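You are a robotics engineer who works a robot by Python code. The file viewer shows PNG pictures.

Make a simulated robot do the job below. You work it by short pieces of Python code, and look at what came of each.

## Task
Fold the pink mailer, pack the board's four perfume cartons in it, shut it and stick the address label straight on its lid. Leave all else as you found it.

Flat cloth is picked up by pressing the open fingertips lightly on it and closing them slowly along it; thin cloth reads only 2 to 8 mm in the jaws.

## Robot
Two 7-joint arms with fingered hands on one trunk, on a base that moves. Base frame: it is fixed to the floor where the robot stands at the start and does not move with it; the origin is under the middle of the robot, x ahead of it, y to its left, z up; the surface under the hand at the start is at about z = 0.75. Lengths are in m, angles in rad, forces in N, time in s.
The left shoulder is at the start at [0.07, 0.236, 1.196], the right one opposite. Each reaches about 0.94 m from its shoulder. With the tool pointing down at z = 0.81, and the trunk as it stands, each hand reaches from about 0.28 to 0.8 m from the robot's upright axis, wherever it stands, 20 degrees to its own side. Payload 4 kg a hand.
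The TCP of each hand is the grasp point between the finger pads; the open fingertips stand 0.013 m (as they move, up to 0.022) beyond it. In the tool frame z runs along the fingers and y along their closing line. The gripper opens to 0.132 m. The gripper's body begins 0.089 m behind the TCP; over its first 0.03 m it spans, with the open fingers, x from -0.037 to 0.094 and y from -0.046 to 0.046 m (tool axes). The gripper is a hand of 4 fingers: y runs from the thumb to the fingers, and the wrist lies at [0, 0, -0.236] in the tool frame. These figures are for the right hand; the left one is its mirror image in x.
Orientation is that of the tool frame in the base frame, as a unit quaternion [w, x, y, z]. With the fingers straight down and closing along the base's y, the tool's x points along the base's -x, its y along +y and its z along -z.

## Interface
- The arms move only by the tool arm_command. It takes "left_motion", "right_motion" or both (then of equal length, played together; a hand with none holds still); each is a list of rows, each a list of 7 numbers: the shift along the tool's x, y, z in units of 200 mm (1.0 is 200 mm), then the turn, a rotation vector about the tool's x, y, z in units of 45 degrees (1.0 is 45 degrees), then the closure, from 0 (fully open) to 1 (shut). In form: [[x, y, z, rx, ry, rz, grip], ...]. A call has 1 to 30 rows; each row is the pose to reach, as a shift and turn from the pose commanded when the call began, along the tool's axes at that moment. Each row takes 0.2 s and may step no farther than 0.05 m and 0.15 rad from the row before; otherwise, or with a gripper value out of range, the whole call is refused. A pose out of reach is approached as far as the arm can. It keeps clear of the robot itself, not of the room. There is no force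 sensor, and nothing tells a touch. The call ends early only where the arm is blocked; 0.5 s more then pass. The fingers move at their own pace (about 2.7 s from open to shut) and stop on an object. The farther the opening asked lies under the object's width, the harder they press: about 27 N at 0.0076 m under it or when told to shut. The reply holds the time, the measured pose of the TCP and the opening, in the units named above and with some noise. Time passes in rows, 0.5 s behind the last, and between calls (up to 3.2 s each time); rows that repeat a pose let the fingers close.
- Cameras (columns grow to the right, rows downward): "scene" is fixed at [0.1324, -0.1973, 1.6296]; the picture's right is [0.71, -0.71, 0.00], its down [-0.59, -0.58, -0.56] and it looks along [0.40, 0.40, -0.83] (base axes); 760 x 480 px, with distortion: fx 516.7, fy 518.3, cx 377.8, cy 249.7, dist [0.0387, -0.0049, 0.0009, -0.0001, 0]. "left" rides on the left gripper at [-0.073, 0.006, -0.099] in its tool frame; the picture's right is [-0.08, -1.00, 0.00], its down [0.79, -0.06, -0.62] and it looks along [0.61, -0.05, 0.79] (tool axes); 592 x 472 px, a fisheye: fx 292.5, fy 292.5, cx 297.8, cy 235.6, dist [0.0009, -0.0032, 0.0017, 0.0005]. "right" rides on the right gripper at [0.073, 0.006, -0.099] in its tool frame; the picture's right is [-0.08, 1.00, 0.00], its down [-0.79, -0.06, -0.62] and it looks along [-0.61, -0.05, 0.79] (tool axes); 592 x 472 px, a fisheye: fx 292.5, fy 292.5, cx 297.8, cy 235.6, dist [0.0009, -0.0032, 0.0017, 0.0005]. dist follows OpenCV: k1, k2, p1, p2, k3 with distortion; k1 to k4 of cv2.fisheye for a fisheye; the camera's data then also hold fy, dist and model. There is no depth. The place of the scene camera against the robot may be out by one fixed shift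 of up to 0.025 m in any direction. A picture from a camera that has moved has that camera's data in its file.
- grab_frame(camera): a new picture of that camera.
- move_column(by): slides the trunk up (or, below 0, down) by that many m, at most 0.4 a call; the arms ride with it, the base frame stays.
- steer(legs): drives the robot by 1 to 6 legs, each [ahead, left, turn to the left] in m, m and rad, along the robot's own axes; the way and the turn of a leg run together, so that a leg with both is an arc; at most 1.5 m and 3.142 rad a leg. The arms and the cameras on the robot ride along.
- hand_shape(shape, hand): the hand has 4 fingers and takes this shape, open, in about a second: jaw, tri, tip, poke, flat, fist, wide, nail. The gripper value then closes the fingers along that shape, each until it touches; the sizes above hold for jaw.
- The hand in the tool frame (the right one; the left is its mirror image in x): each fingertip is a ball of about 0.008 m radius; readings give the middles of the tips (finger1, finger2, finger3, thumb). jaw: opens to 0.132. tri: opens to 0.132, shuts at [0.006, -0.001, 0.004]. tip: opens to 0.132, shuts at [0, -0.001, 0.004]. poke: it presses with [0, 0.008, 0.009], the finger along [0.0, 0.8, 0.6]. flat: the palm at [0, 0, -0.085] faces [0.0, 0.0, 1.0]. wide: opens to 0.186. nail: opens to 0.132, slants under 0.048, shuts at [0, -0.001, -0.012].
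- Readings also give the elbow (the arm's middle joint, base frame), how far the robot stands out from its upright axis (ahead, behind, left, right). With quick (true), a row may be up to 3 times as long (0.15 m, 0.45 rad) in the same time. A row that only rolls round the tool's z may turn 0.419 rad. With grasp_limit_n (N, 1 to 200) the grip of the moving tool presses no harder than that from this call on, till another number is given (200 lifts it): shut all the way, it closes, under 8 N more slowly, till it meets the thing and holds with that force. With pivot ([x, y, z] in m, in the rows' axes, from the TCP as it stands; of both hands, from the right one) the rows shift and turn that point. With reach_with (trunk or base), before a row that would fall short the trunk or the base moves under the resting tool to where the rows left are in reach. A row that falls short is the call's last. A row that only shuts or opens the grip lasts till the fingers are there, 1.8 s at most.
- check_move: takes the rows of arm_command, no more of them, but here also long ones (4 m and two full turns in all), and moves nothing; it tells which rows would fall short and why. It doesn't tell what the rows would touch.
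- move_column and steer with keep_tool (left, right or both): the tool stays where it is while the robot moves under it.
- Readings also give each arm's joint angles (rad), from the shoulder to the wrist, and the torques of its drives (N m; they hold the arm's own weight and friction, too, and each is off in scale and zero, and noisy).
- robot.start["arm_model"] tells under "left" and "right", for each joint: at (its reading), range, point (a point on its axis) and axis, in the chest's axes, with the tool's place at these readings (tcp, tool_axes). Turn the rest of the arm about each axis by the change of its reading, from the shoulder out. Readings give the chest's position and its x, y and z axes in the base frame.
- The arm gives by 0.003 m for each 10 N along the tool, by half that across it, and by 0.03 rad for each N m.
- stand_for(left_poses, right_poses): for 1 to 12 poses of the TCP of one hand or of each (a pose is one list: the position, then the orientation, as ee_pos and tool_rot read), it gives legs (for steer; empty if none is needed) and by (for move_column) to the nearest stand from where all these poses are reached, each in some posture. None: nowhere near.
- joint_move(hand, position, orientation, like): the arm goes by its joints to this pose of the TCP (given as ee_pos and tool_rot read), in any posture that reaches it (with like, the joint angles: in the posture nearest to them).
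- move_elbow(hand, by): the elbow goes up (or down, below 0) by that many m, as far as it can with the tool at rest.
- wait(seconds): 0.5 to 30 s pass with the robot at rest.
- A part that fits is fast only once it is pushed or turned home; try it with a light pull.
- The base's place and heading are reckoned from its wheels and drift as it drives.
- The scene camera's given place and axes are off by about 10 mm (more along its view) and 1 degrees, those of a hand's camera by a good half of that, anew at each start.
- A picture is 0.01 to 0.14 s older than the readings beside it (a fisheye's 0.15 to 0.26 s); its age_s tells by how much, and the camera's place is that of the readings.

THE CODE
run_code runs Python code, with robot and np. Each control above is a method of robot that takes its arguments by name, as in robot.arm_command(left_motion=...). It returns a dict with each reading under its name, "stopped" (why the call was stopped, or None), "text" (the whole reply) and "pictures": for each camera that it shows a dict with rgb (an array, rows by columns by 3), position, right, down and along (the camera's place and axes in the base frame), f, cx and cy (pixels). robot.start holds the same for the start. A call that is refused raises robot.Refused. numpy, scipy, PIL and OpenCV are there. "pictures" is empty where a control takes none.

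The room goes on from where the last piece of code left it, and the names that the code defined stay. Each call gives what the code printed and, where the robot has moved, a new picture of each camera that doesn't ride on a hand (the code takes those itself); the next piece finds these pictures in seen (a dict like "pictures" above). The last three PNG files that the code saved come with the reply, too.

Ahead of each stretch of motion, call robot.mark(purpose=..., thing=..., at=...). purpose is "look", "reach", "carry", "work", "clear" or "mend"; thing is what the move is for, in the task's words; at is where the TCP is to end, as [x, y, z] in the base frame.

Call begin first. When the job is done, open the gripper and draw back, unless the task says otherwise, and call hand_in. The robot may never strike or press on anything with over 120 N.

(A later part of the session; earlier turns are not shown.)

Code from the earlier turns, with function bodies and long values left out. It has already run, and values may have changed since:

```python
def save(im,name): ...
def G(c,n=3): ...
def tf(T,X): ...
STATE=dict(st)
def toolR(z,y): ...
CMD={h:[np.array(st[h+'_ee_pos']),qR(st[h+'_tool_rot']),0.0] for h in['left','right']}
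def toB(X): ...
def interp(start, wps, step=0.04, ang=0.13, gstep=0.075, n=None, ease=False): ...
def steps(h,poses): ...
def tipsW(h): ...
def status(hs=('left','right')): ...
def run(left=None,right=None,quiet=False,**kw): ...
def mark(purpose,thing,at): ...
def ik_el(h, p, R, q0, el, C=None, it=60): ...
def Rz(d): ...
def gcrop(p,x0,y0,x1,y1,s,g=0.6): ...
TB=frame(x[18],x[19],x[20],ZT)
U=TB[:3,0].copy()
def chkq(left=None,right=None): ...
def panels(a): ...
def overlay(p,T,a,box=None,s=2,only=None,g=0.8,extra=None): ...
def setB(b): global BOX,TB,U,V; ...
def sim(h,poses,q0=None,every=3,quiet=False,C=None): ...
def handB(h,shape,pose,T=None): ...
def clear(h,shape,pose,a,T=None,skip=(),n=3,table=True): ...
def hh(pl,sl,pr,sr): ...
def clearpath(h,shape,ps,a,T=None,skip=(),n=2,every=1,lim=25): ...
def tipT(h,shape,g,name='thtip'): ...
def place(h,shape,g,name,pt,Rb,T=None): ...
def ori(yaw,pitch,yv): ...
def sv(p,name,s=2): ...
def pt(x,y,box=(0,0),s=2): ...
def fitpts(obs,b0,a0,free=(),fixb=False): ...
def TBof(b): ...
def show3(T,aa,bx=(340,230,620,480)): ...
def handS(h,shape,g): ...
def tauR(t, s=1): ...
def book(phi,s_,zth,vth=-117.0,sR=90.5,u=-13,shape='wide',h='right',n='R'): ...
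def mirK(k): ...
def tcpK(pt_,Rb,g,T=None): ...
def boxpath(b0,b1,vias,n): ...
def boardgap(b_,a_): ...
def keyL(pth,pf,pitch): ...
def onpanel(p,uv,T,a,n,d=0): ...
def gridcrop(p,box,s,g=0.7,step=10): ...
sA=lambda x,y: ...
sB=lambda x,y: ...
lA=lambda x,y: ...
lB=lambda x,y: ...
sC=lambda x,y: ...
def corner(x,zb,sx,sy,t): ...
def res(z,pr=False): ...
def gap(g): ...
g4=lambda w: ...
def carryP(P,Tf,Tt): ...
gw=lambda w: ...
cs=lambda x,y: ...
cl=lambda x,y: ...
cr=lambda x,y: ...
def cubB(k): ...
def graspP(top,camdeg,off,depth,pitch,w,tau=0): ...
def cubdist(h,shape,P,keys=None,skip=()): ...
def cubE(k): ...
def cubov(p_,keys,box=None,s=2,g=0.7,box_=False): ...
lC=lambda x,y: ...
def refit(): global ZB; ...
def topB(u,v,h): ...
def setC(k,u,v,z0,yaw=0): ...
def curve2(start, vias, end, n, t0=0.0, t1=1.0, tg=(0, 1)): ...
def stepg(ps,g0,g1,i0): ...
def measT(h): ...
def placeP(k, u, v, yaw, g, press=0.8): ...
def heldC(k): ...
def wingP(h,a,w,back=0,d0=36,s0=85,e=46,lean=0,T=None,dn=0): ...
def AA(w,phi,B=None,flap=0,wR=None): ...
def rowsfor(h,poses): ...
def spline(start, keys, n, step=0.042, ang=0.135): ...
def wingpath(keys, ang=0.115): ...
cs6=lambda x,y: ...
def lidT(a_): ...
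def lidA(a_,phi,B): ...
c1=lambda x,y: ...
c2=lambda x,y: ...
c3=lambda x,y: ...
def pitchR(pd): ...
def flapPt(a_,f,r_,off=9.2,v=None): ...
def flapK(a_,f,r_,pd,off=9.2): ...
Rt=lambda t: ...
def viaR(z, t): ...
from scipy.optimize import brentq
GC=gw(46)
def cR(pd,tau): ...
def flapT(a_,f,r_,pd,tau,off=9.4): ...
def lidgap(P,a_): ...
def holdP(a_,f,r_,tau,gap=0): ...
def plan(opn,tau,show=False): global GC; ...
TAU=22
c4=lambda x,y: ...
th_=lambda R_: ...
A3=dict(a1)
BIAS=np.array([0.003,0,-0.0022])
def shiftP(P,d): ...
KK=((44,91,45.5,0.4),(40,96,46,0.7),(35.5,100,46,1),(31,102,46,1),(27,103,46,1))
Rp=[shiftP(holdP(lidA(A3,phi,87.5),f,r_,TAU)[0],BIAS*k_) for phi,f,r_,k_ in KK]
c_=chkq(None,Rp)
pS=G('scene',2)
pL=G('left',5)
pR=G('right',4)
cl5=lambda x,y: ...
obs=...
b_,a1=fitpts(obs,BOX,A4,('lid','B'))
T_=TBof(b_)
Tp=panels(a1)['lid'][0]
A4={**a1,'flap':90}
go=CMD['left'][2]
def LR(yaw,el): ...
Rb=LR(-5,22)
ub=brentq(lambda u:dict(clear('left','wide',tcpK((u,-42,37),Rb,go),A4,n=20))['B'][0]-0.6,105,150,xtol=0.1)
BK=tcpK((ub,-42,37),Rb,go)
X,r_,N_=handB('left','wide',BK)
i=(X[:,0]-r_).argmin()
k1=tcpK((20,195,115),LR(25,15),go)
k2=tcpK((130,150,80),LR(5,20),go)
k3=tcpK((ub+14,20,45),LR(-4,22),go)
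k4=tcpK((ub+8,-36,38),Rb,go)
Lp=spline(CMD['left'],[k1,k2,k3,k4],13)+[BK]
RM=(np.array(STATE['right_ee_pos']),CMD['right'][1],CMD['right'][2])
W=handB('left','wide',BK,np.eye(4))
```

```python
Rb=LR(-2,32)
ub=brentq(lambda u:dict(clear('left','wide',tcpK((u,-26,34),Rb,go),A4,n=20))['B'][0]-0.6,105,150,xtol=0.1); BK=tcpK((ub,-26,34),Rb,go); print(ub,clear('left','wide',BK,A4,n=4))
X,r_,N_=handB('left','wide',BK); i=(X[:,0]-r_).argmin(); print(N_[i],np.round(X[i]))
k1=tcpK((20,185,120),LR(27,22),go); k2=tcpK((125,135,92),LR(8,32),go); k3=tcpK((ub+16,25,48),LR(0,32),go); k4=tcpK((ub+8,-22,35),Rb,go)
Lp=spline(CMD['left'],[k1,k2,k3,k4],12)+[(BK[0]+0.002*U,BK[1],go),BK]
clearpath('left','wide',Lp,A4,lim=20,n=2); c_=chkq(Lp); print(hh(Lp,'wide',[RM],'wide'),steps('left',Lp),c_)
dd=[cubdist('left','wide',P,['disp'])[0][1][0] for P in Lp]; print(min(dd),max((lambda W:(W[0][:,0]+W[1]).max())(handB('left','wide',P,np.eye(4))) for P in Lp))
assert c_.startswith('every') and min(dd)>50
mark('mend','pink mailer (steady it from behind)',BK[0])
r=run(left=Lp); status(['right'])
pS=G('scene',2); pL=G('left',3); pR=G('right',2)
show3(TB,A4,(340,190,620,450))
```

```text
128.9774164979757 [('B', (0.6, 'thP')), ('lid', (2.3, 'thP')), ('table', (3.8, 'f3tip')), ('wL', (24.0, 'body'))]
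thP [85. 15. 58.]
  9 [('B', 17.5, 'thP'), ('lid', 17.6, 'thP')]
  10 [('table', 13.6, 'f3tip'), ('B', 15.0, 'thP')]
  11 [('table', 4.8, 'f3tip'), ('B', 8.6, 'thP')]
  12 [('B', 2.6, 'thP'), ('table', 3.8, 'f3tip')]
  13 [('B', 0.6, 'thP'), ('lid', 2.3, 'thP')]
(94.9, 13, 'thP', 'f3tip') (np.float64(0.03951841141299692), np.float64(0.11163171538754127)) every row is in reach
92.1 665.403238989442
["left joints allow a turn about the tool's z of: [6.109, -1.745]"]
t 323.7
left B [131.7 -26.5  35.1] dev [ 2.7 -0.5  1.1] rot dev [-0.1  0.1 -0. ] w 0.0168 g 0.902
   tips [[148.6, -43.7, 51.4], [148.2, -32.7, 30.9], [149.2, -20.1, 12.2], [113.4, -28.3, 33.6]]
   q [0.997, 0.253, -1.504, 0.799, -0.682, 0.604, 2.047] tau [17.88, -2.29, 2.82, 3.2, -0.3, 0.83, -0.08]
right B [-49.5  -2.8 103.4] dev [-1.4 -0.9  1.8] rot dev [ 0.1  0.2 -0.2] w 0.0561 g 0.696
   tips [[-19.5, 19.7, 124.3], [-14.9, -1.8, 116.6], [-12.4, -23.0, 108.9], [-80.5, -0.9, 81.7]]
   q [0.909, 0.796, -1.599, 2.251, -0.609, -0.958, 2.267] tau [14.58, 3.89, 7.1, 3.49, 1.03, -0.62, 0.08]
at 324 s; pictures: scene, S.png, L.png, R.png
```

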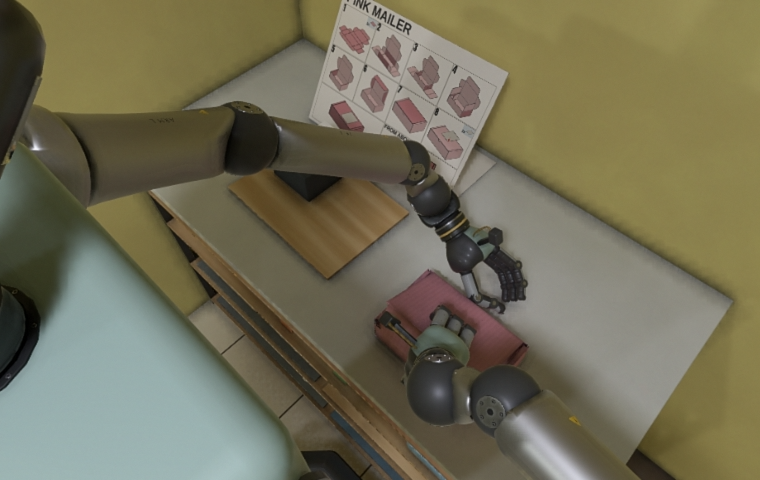

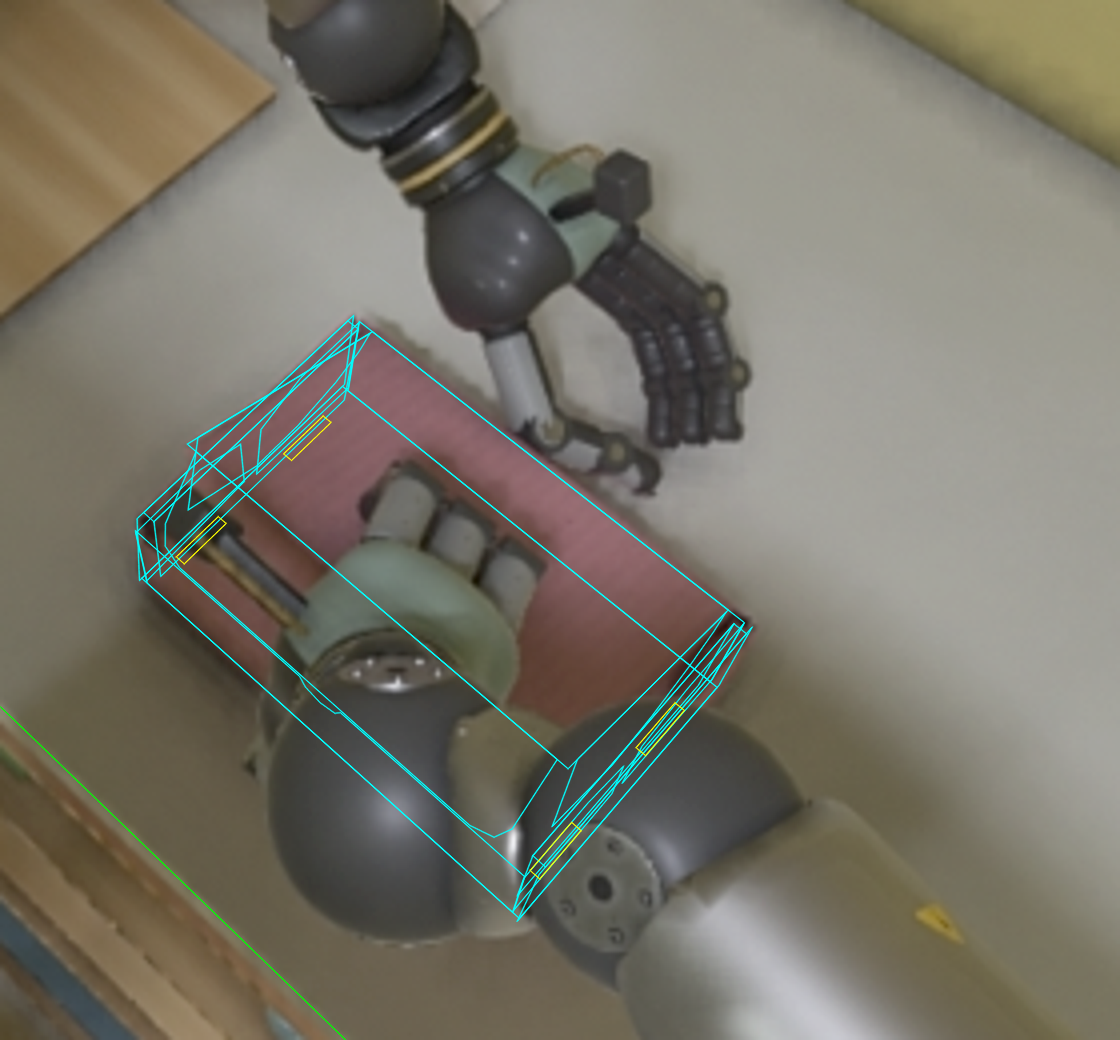

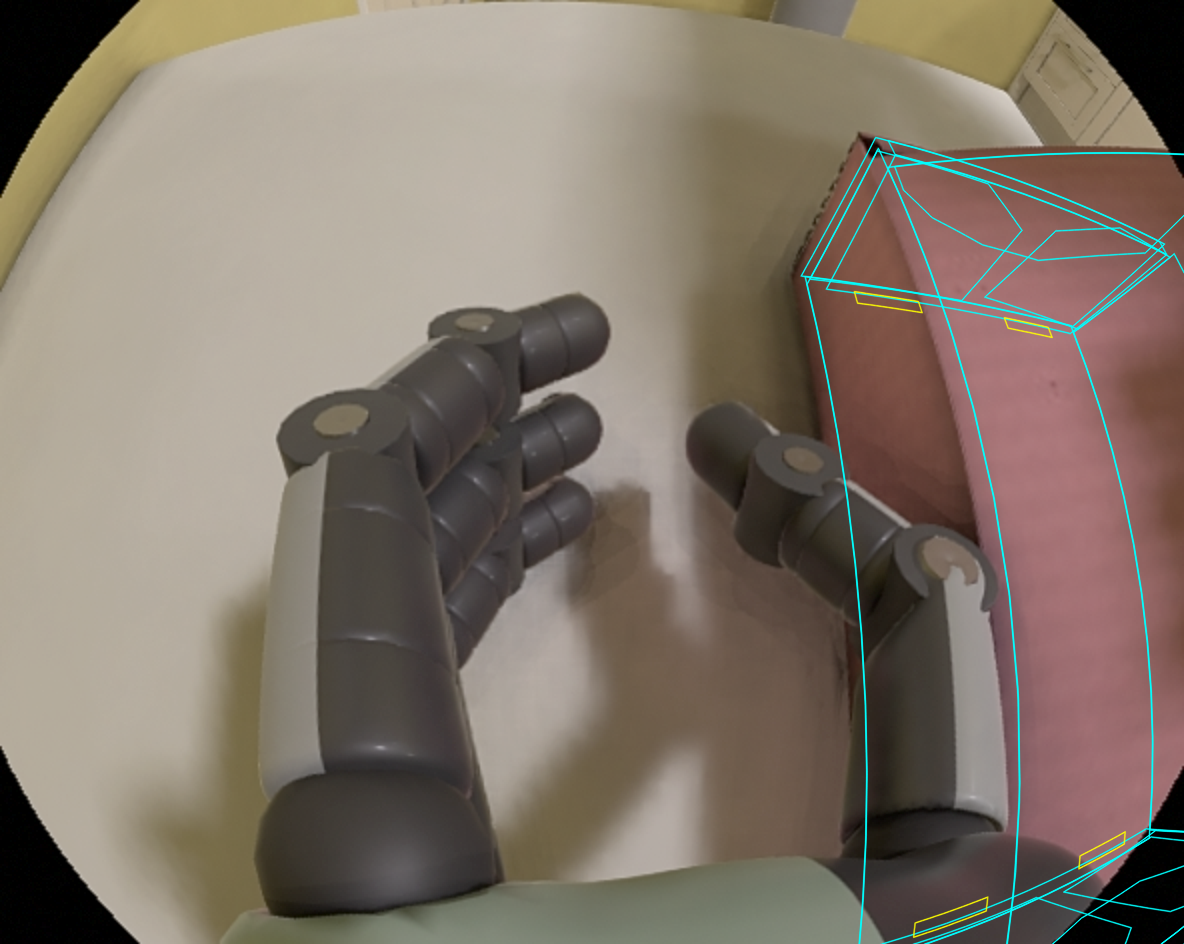

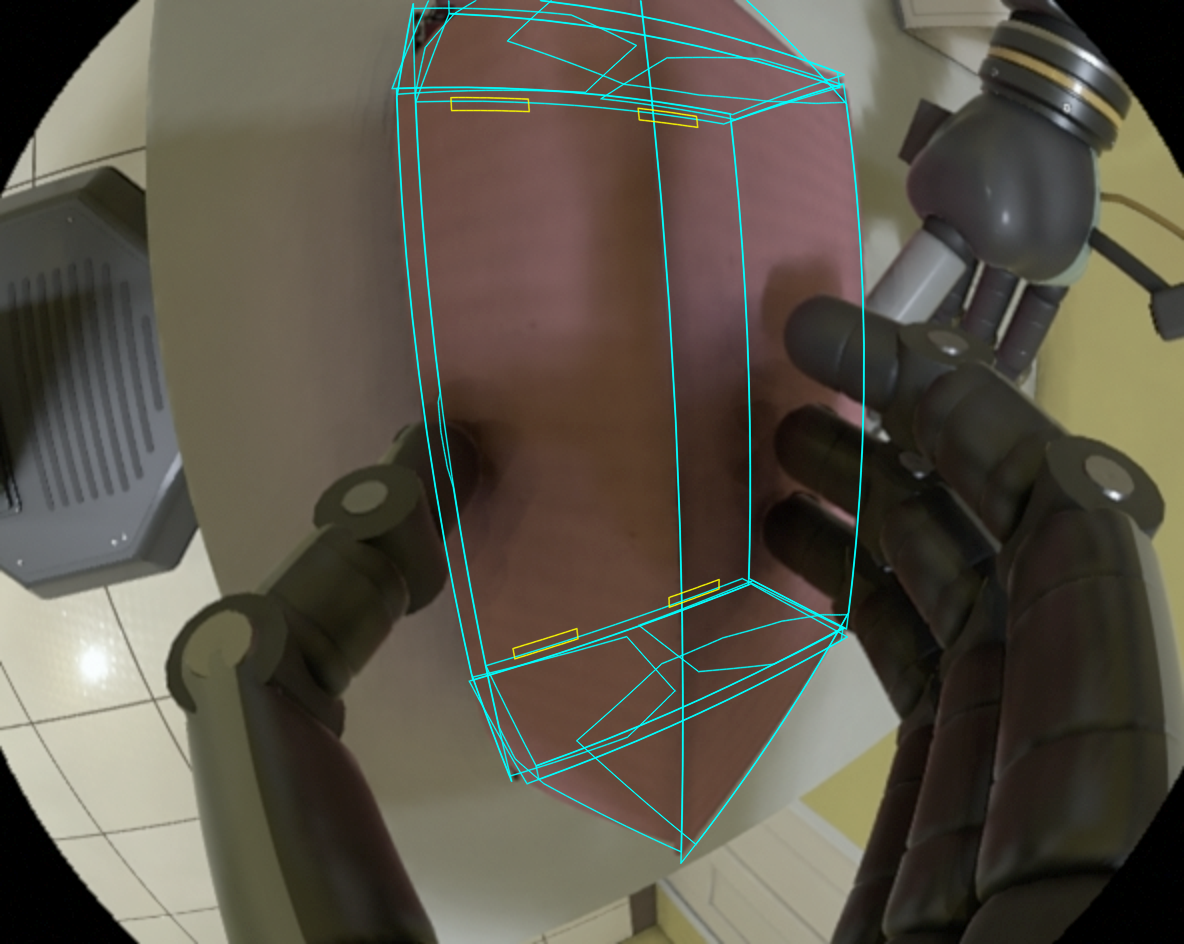

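```python
PH0=180-A4['B']-A4['lid']
def relP(phi,f,r_,ref):
    P0=holdP(lidA(A4,ref[0],A4['B']),ref[1],ref[2],TAU)[0]; P1=holdP(lidA(A4,phi,A4['B']),f,r_,TAU)[0]; C=ref[3]
    return (C[0]+P1[0]-P0[0],P1[1]@P0[1].T@C[1],C[2])
REF=(PH0,90.7,47.8,tuple(CMD['right']))
Rp=[relP(PH0,f,r_,REF) for f,r_ in((93,47.4),(97,46.9),(101,46.4),(103,46))]
print([np.round((P[0]-CMD['right'][0])*1000,1) for P in Rp])
pl=CMD['left']; Lp=[(pl[0]-U*d,pl[1],pl[2]) for d in(0.002,0.0035,0.004,0.004)]
mark('work','tuck flap of the pink mailer',Rp[-1][0])
r=run(left=Lp,right=Rp)
pS=G('scene',2); pL=G('left',2); pR=G('right',4)
A5={**A4,'flap':102}; show3(TB,A5,(340,190,620,450)); save(gcrop(pR,150,0,450,440,3,0.5),'/tmp/l.png')
```

```text
[array([ 1.8, -0. , -0.8]), array([ 4.9, -0. , -2.2]), array([ 8.1, -0. , -3.4]), array([ 9.9, -0. , -4. ])]
["left joints allow a turn about the tool's z of: [6.109, -2.094]", "right joints allow a turn about the tool's z of: [1.92, -5.76]"]
t 325.0
left B [127.  -25.6  34.8] dev [2.  0.4 0.8] rot dev [-0.1  0.3 -0.1] w 0.0168 g 0.902
   tips [[144.0, -42.9, 51.1], [143.5, -31.9, 30.6], [144.4, -19.3, 11.8], [108.0, -27.5, 33.2]]
   q [0.991, 0.264, -1.499, 0.819, -0.686, 0.593, 2.046] tau [16.18, -1.72, 3.32, 4.73, -0.54, 0.99, -0.08]
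right B [-40.7  -4.4  98.4] dev [-2.5 -2.5  0.8] rot dev [ 0.1 -0.   0.3] w 0.0566 g 0.696
   tips [[-10.6, 18.4, 118.8], [-5.9, -3.0, 111.1], [-3.4, -24.3, 103.3], [-73.4, -3.4, 78.5]]
   q [0.915, 0.791, -1.587, 2.22, -0.628, -0.92, 2.272] tau [16.77, 4.01, 8.35, 2.75, 1.26, -0.79, 0.08]
at 325 s; pictures: scene, L.png, R.png, l.png
```

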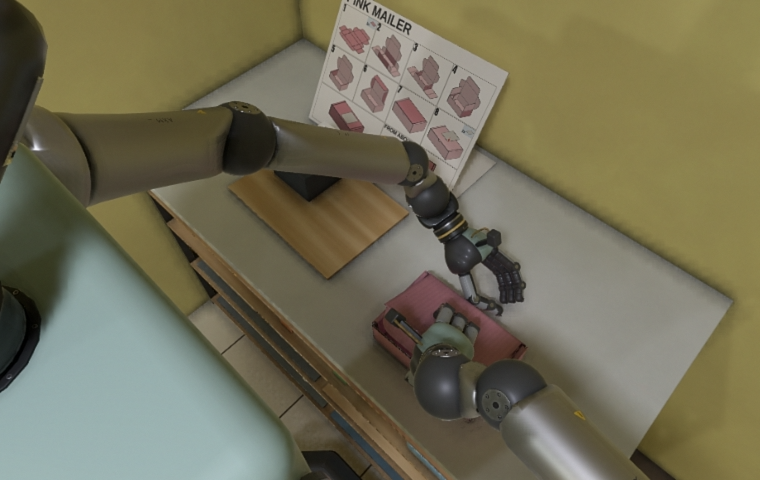

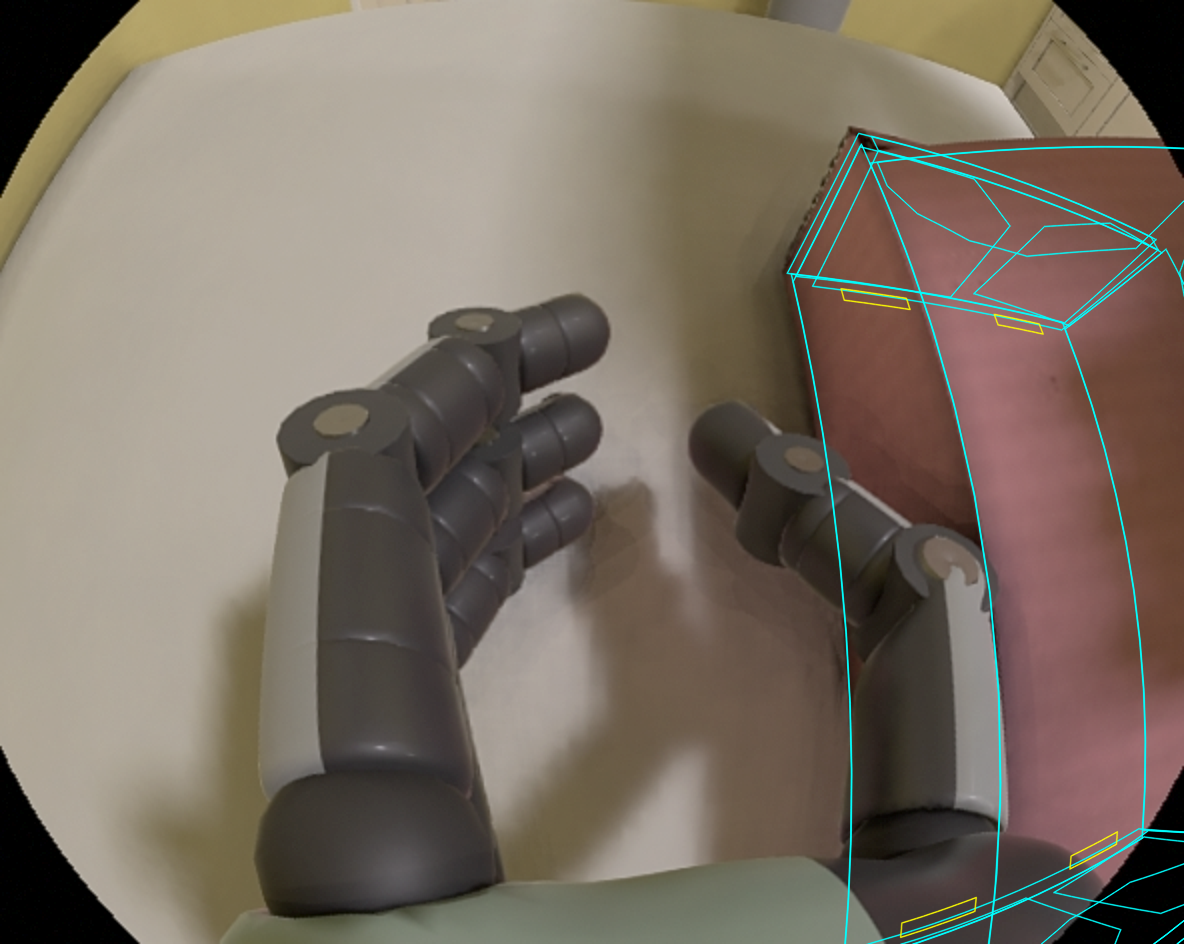

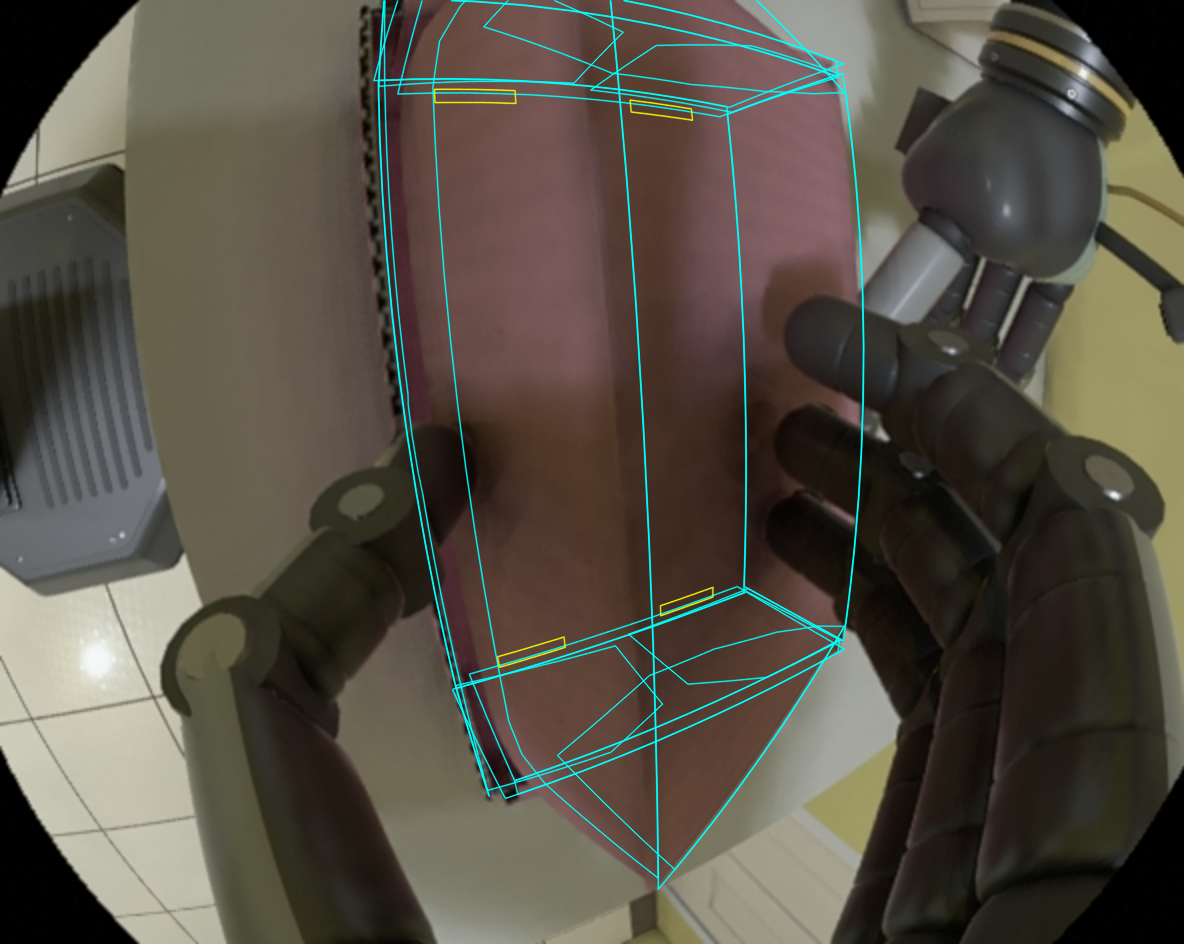

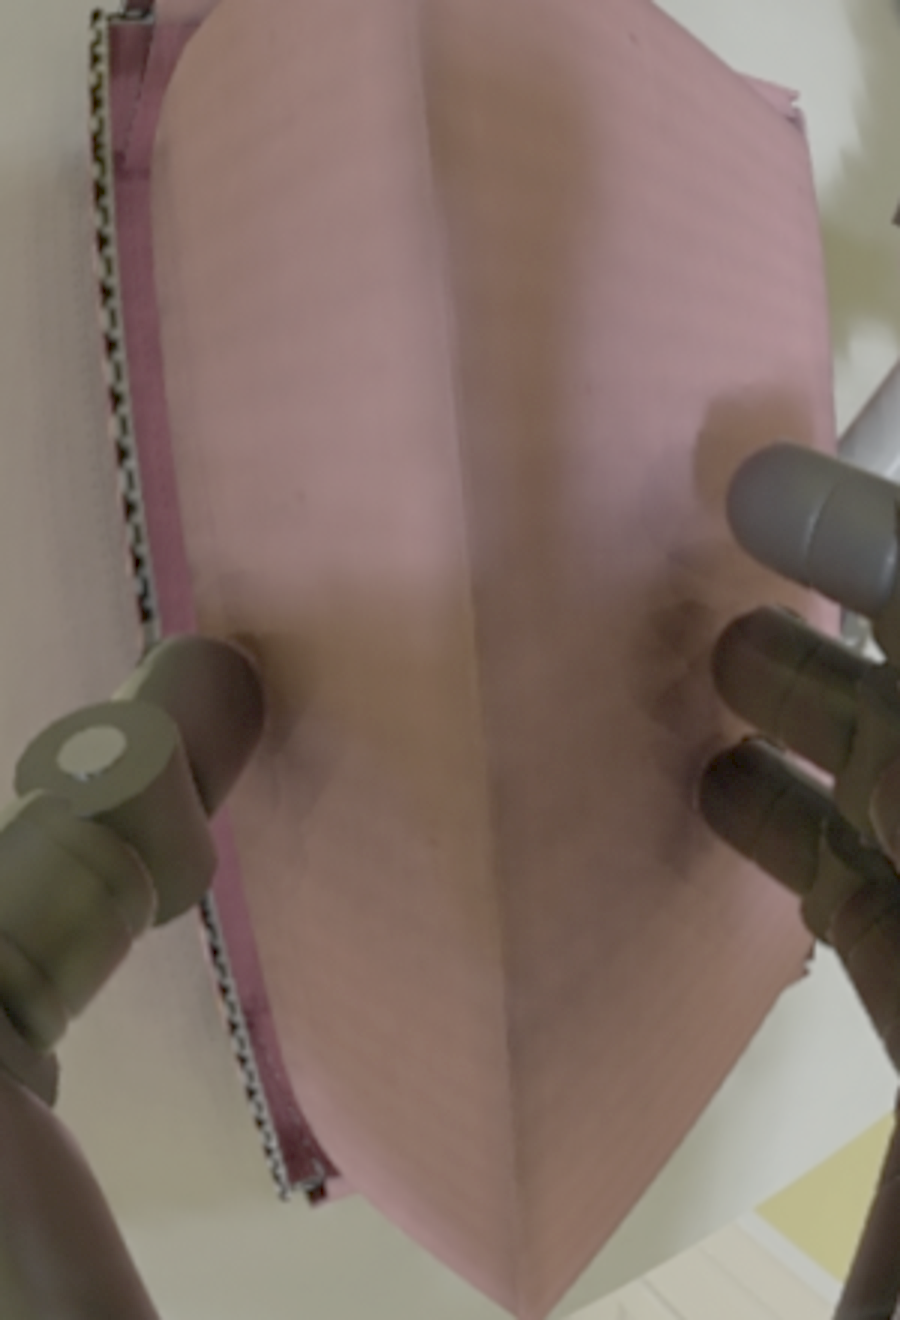

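```python
setB([BOX[0]-0.002,BOX[1],BOX[2]])
def pressP(phi,s_,zth,tau,v=-24,yaw=0):
    F_=tf(panels(lidA(A4,phi,89.5))['lid'][0],[s_,v,-9.2])
    f=lambda pd:place('right','wide',GC,'f3tip',F_,Rz(yaw)@cR(pd,tau))
    th=lambda P:toB(P[0]+P[1]@tipT('right','wide',GC,'thtip'))
    pd=brentq(lambda x:th(f(x))[2]-zth,-30,50); return f(pd),pd,th(f(pd))
print(np.round(toB(tipsW('right')),1))
Rp=[]
for phi,s_,zth,tau,yaw in((21,81,76.5,22,0),(17.5,79,75.5,22,0),(13.5,78,75.5,23,-1),(9,78,76.5,25,-4),(4.5,78,77.5,27,-8),(1,78,78,28,-11),(-1.5,78,78,28,-12)):
    P,pd,th=pressP(phi,s_,zth,tau,yaw=yaw); P=shiftP(P,np.array([0.002,0.002,-0.0008])); Rp.append(P)
    print(phi,round(pd),np.round(th,1),clear('right','wide',P,{**lidA(A4,phi,89.5),'flap':93},skip=('lid',),n=2))
print(steps('right',Rp),hh([CMD['left']],'wide',Rp,'wide'),chkq(None,Rp)); sim('right',Rp,every=2)
```

```text
[[ -8.6  18.4 118.8]
 [ -3.9  -3.  111.1]
 [ -1.4 -24.2 103.3]
 [-71.4  -3.3  78.5]]
21 27 [-73.2  -3.3  76.5] [('flap', (-8.0, 'thtip')), ('F', (5.4, 'thtip'))]
17.5 24 [-74.8  -3.3  75.5] [('flap', (-5.1, 'thtip')), ('F', (4.3, 'thtip'))]
13.5 20 [-76.9  -2.2  75.5] [('flap', (-1.5, 'thtip')), ('F', (4.8, 'thtip'))]
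9 15 [-78.8   1.3  76.5] [('flap', (1.2, 'thtip')), ('F', (3.5, 'thtip'))]
4.5 10 [-79.    6.   77.5] [('flap', (1.4, 'thtip')), ('F', (2.4, 'thtip'))]
1 7 [-78.1   9.5  78. ] [('F', (2.5, 'thtip')), ('flap', (4.9, 'thtip'))]
-1.5 4 [-77.6  10.6  78. ] [('F', (2.5, 'thtip')), ('flap', (9.6, 'thtip'))]
(np.float64(0.0036331648492602185), np.float64(0.1103157391661238)) (68.9, 6, 'thP', 'f1tip') every row is in reach
0 [ 0.86  0.78 -1.5   2.19 -0.7  -0.89  2.28] 0.0 elbow [ 0.28 -0.46  1.12]
2 [ 0.79  0.74 -1.33  2.13 -0.94 -0.77  2.41] 0.0 elbow [ 0.27 -0.45  1.11]
4 [ 0.72  0.71 -1.19  2.07 -1.05 -0.64  2.55] 0.0 elbow [ 0.27 -0.44  1.09]
6 [ 0.68  0.68 -1.11  2.01 -1.12 -0.56  2.63] 0.0 elbow [ 0.26 -0.43  1.08]
at 325 s; pictures: scene
```

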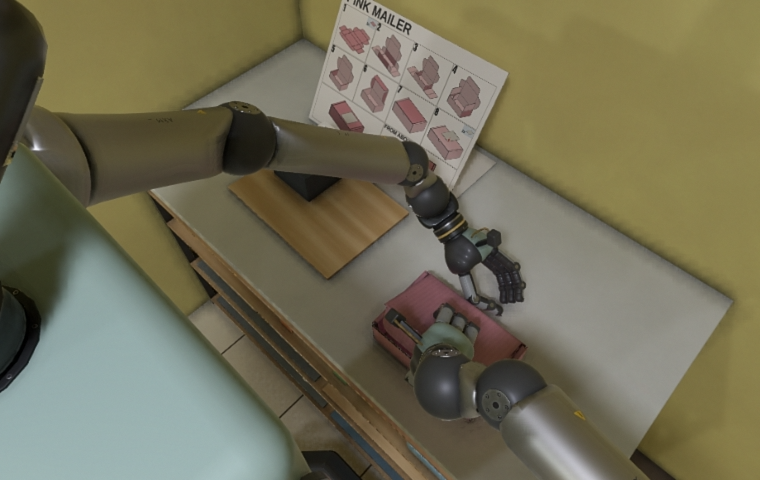

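```python
Rp=[]
for phi,s_,zth,tau,yaw in((20.5,80,77,22,0),(17,78.5,76.5,22,0),(13,78,77,23,-1),(8.5,78,79,25,-4),(4.5,78,80,27,-8),(1,78,80.5,28,-11),(-1.2,78,80.5,28,-12),(-2.4,78,80.5,28,-12)):
    P,pd,th=pressP(phi,s_,zth,tau,yaw=yaw); Rp.append(shiftP(P,np.array([0.002,0.002,-0.0008])))
c_=chkq(None,Rp); print(steps('right',Rp),c_); assert c_.startswith('every')
mark('work','lid of the pink mailer',Rp[-1][0])
r=run(right=Rp); status(['left'])
pS=G('scene',2); pL=G('left',3); pR=G('right',3)
A6={**lidA(A4,0,89.5),'flap':90,'wL':88,'wR':88}; save(overlay(pL,TB,A6,None,2),'/tmp/L.png'); sv(pR,'/tmp/R.png'); save(gcrop(pS,340,240,560,430,6,0.7),'/tmp/S.png')
```

```text
(np.float64(0.0033280529770990876), np.float64(0.111345613865935)) every row is in reach
["right joints allow a turn about the tool's z of: [0.349, -6.109]"]
t 327.4
right B [-38.    0.8  86.9] dev [ 0.9 -2.4  3.5] rot dev [ 0.1 -0.2 -0.3] w 0.055 g 0.696
   tips [[1.8, 15.2, 93.8], [-1.7, -4.8, 82.5], [-9.5, -24.0, 72.8], [-75.2, 9.9, 84.2]]
   q [0.963, 0.745, -1.449, 2.019, -0.942, -0.421, 2.752] tau [13.91, 2.83, 5.61, 2.16, 0.01, 0.45, 0.14]
left B [128.4 -27.1  33.8] dev [ 1.4 -1.1 -0.2] rot dev [-0.2  0.1 -0.1] w 0.0179 g 0.902
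   tips [[145.3, -44.3, 50.2], [144.9, -33.4, 29.7], [145.9, -20.8, 10.9], [109.2, -29.8, 32.2]]
   q [0.981, 0.271, -1.492, 0.836, -0.677, 0.581, 2.046] tau [19.44, -1.13, 5.55, 2.58, 0.81, 0.65, -0.04]
at 327 s; pictures: scene, L.png, R.png, S.png
```

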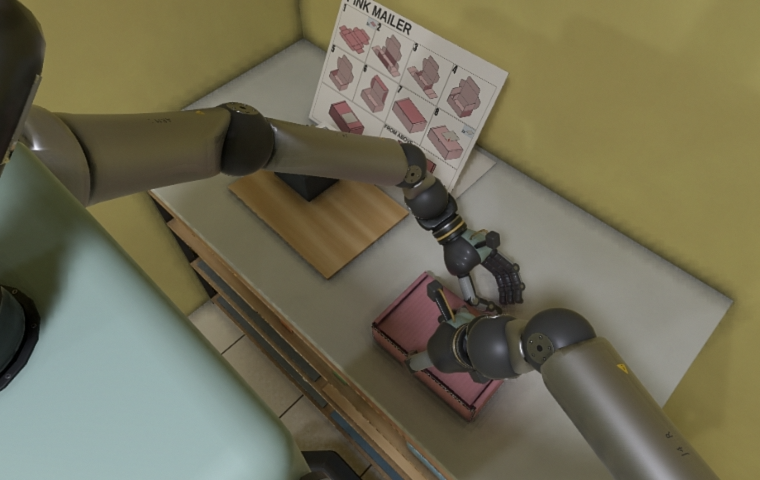

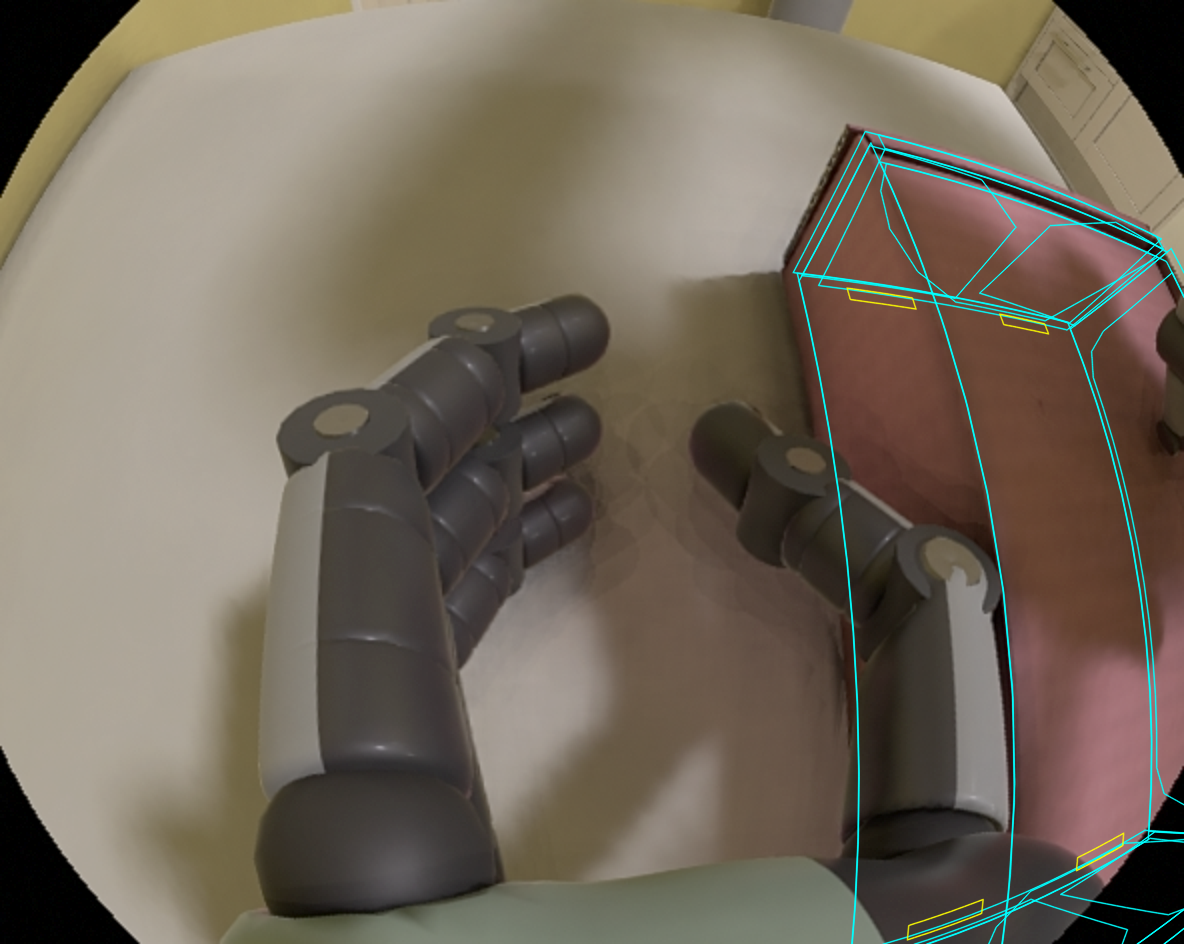

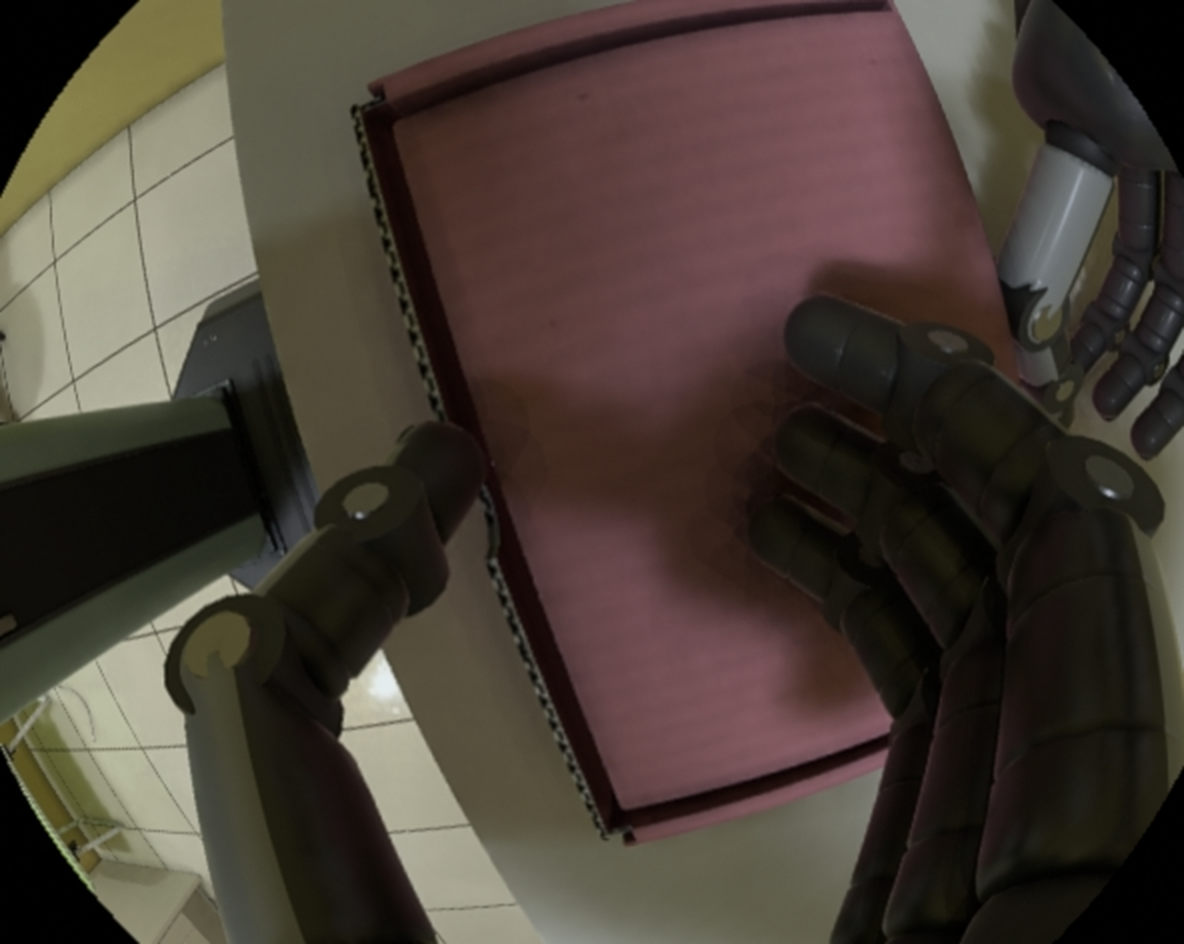

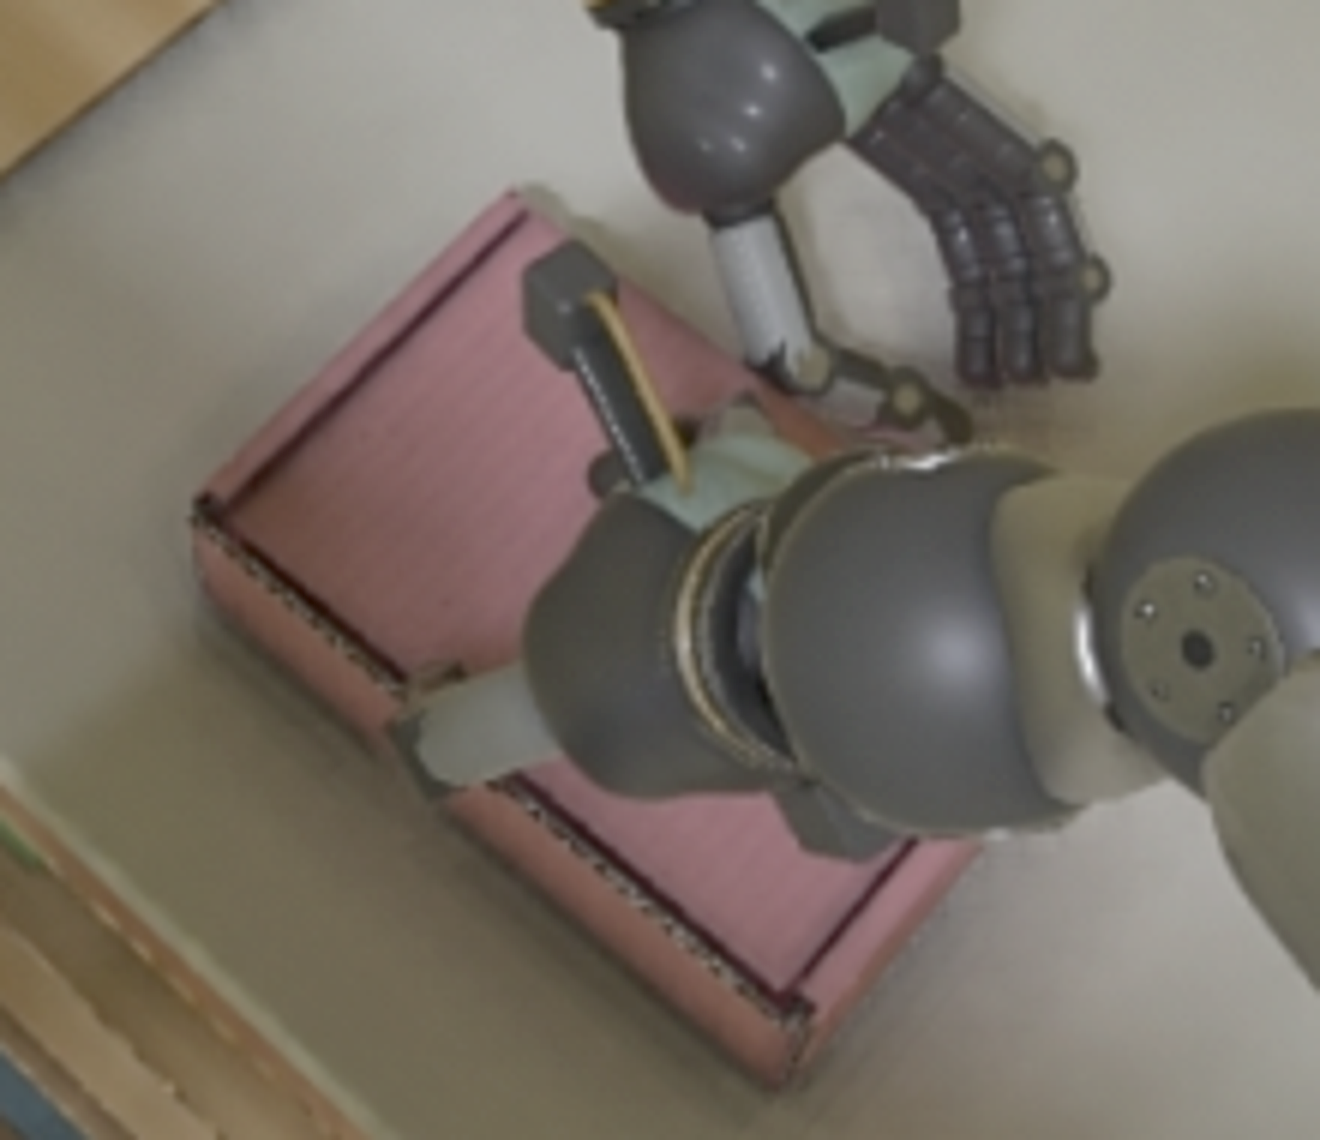

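```python
status('LR') if False else None
import inspect
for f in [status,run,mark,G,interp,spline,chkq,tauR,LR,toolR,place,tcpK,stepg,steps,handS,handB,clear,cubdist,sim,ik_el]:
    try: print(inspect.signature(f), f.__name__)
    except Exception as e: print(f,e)
pS=G('scene',2); pL=G('left',2); pR=G('right',2)
sv(pS,'/tmp/s.png'); sv(pL,'/tmp/l.png'); sv(pR,'/tmp/r.png')
print(CMD)
```

```text
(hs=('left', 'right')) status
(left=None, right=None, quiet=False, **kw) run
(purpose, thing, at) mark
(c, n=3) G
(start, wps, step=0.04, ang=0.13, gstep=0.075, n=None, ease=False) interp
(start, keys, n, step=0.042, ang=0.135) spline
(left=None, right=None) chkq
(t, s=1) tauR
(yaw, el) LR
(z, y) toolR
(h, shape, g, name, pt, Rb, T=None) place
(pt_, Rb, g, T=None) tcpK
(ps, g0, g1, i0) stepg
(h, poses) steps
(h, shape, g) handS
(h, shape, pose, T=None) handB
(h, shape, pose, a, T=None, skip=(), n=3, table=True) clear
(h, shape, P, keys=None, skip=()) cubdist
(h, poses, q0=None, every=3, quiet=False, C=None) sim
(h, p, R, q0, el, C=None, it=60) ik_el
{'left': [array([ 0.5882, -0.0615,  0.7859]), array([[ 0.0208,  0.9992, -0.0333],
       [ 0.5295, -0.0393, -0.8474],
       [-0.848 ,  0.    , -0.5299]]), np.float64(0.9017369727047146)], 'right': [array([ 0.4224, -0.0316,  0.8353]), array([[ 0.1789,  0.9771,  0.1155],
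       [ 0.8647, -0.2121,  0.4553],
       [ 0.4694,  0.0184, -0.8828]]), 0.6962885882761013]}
at 327 s; pictures: s.png, l.png, r.png
```

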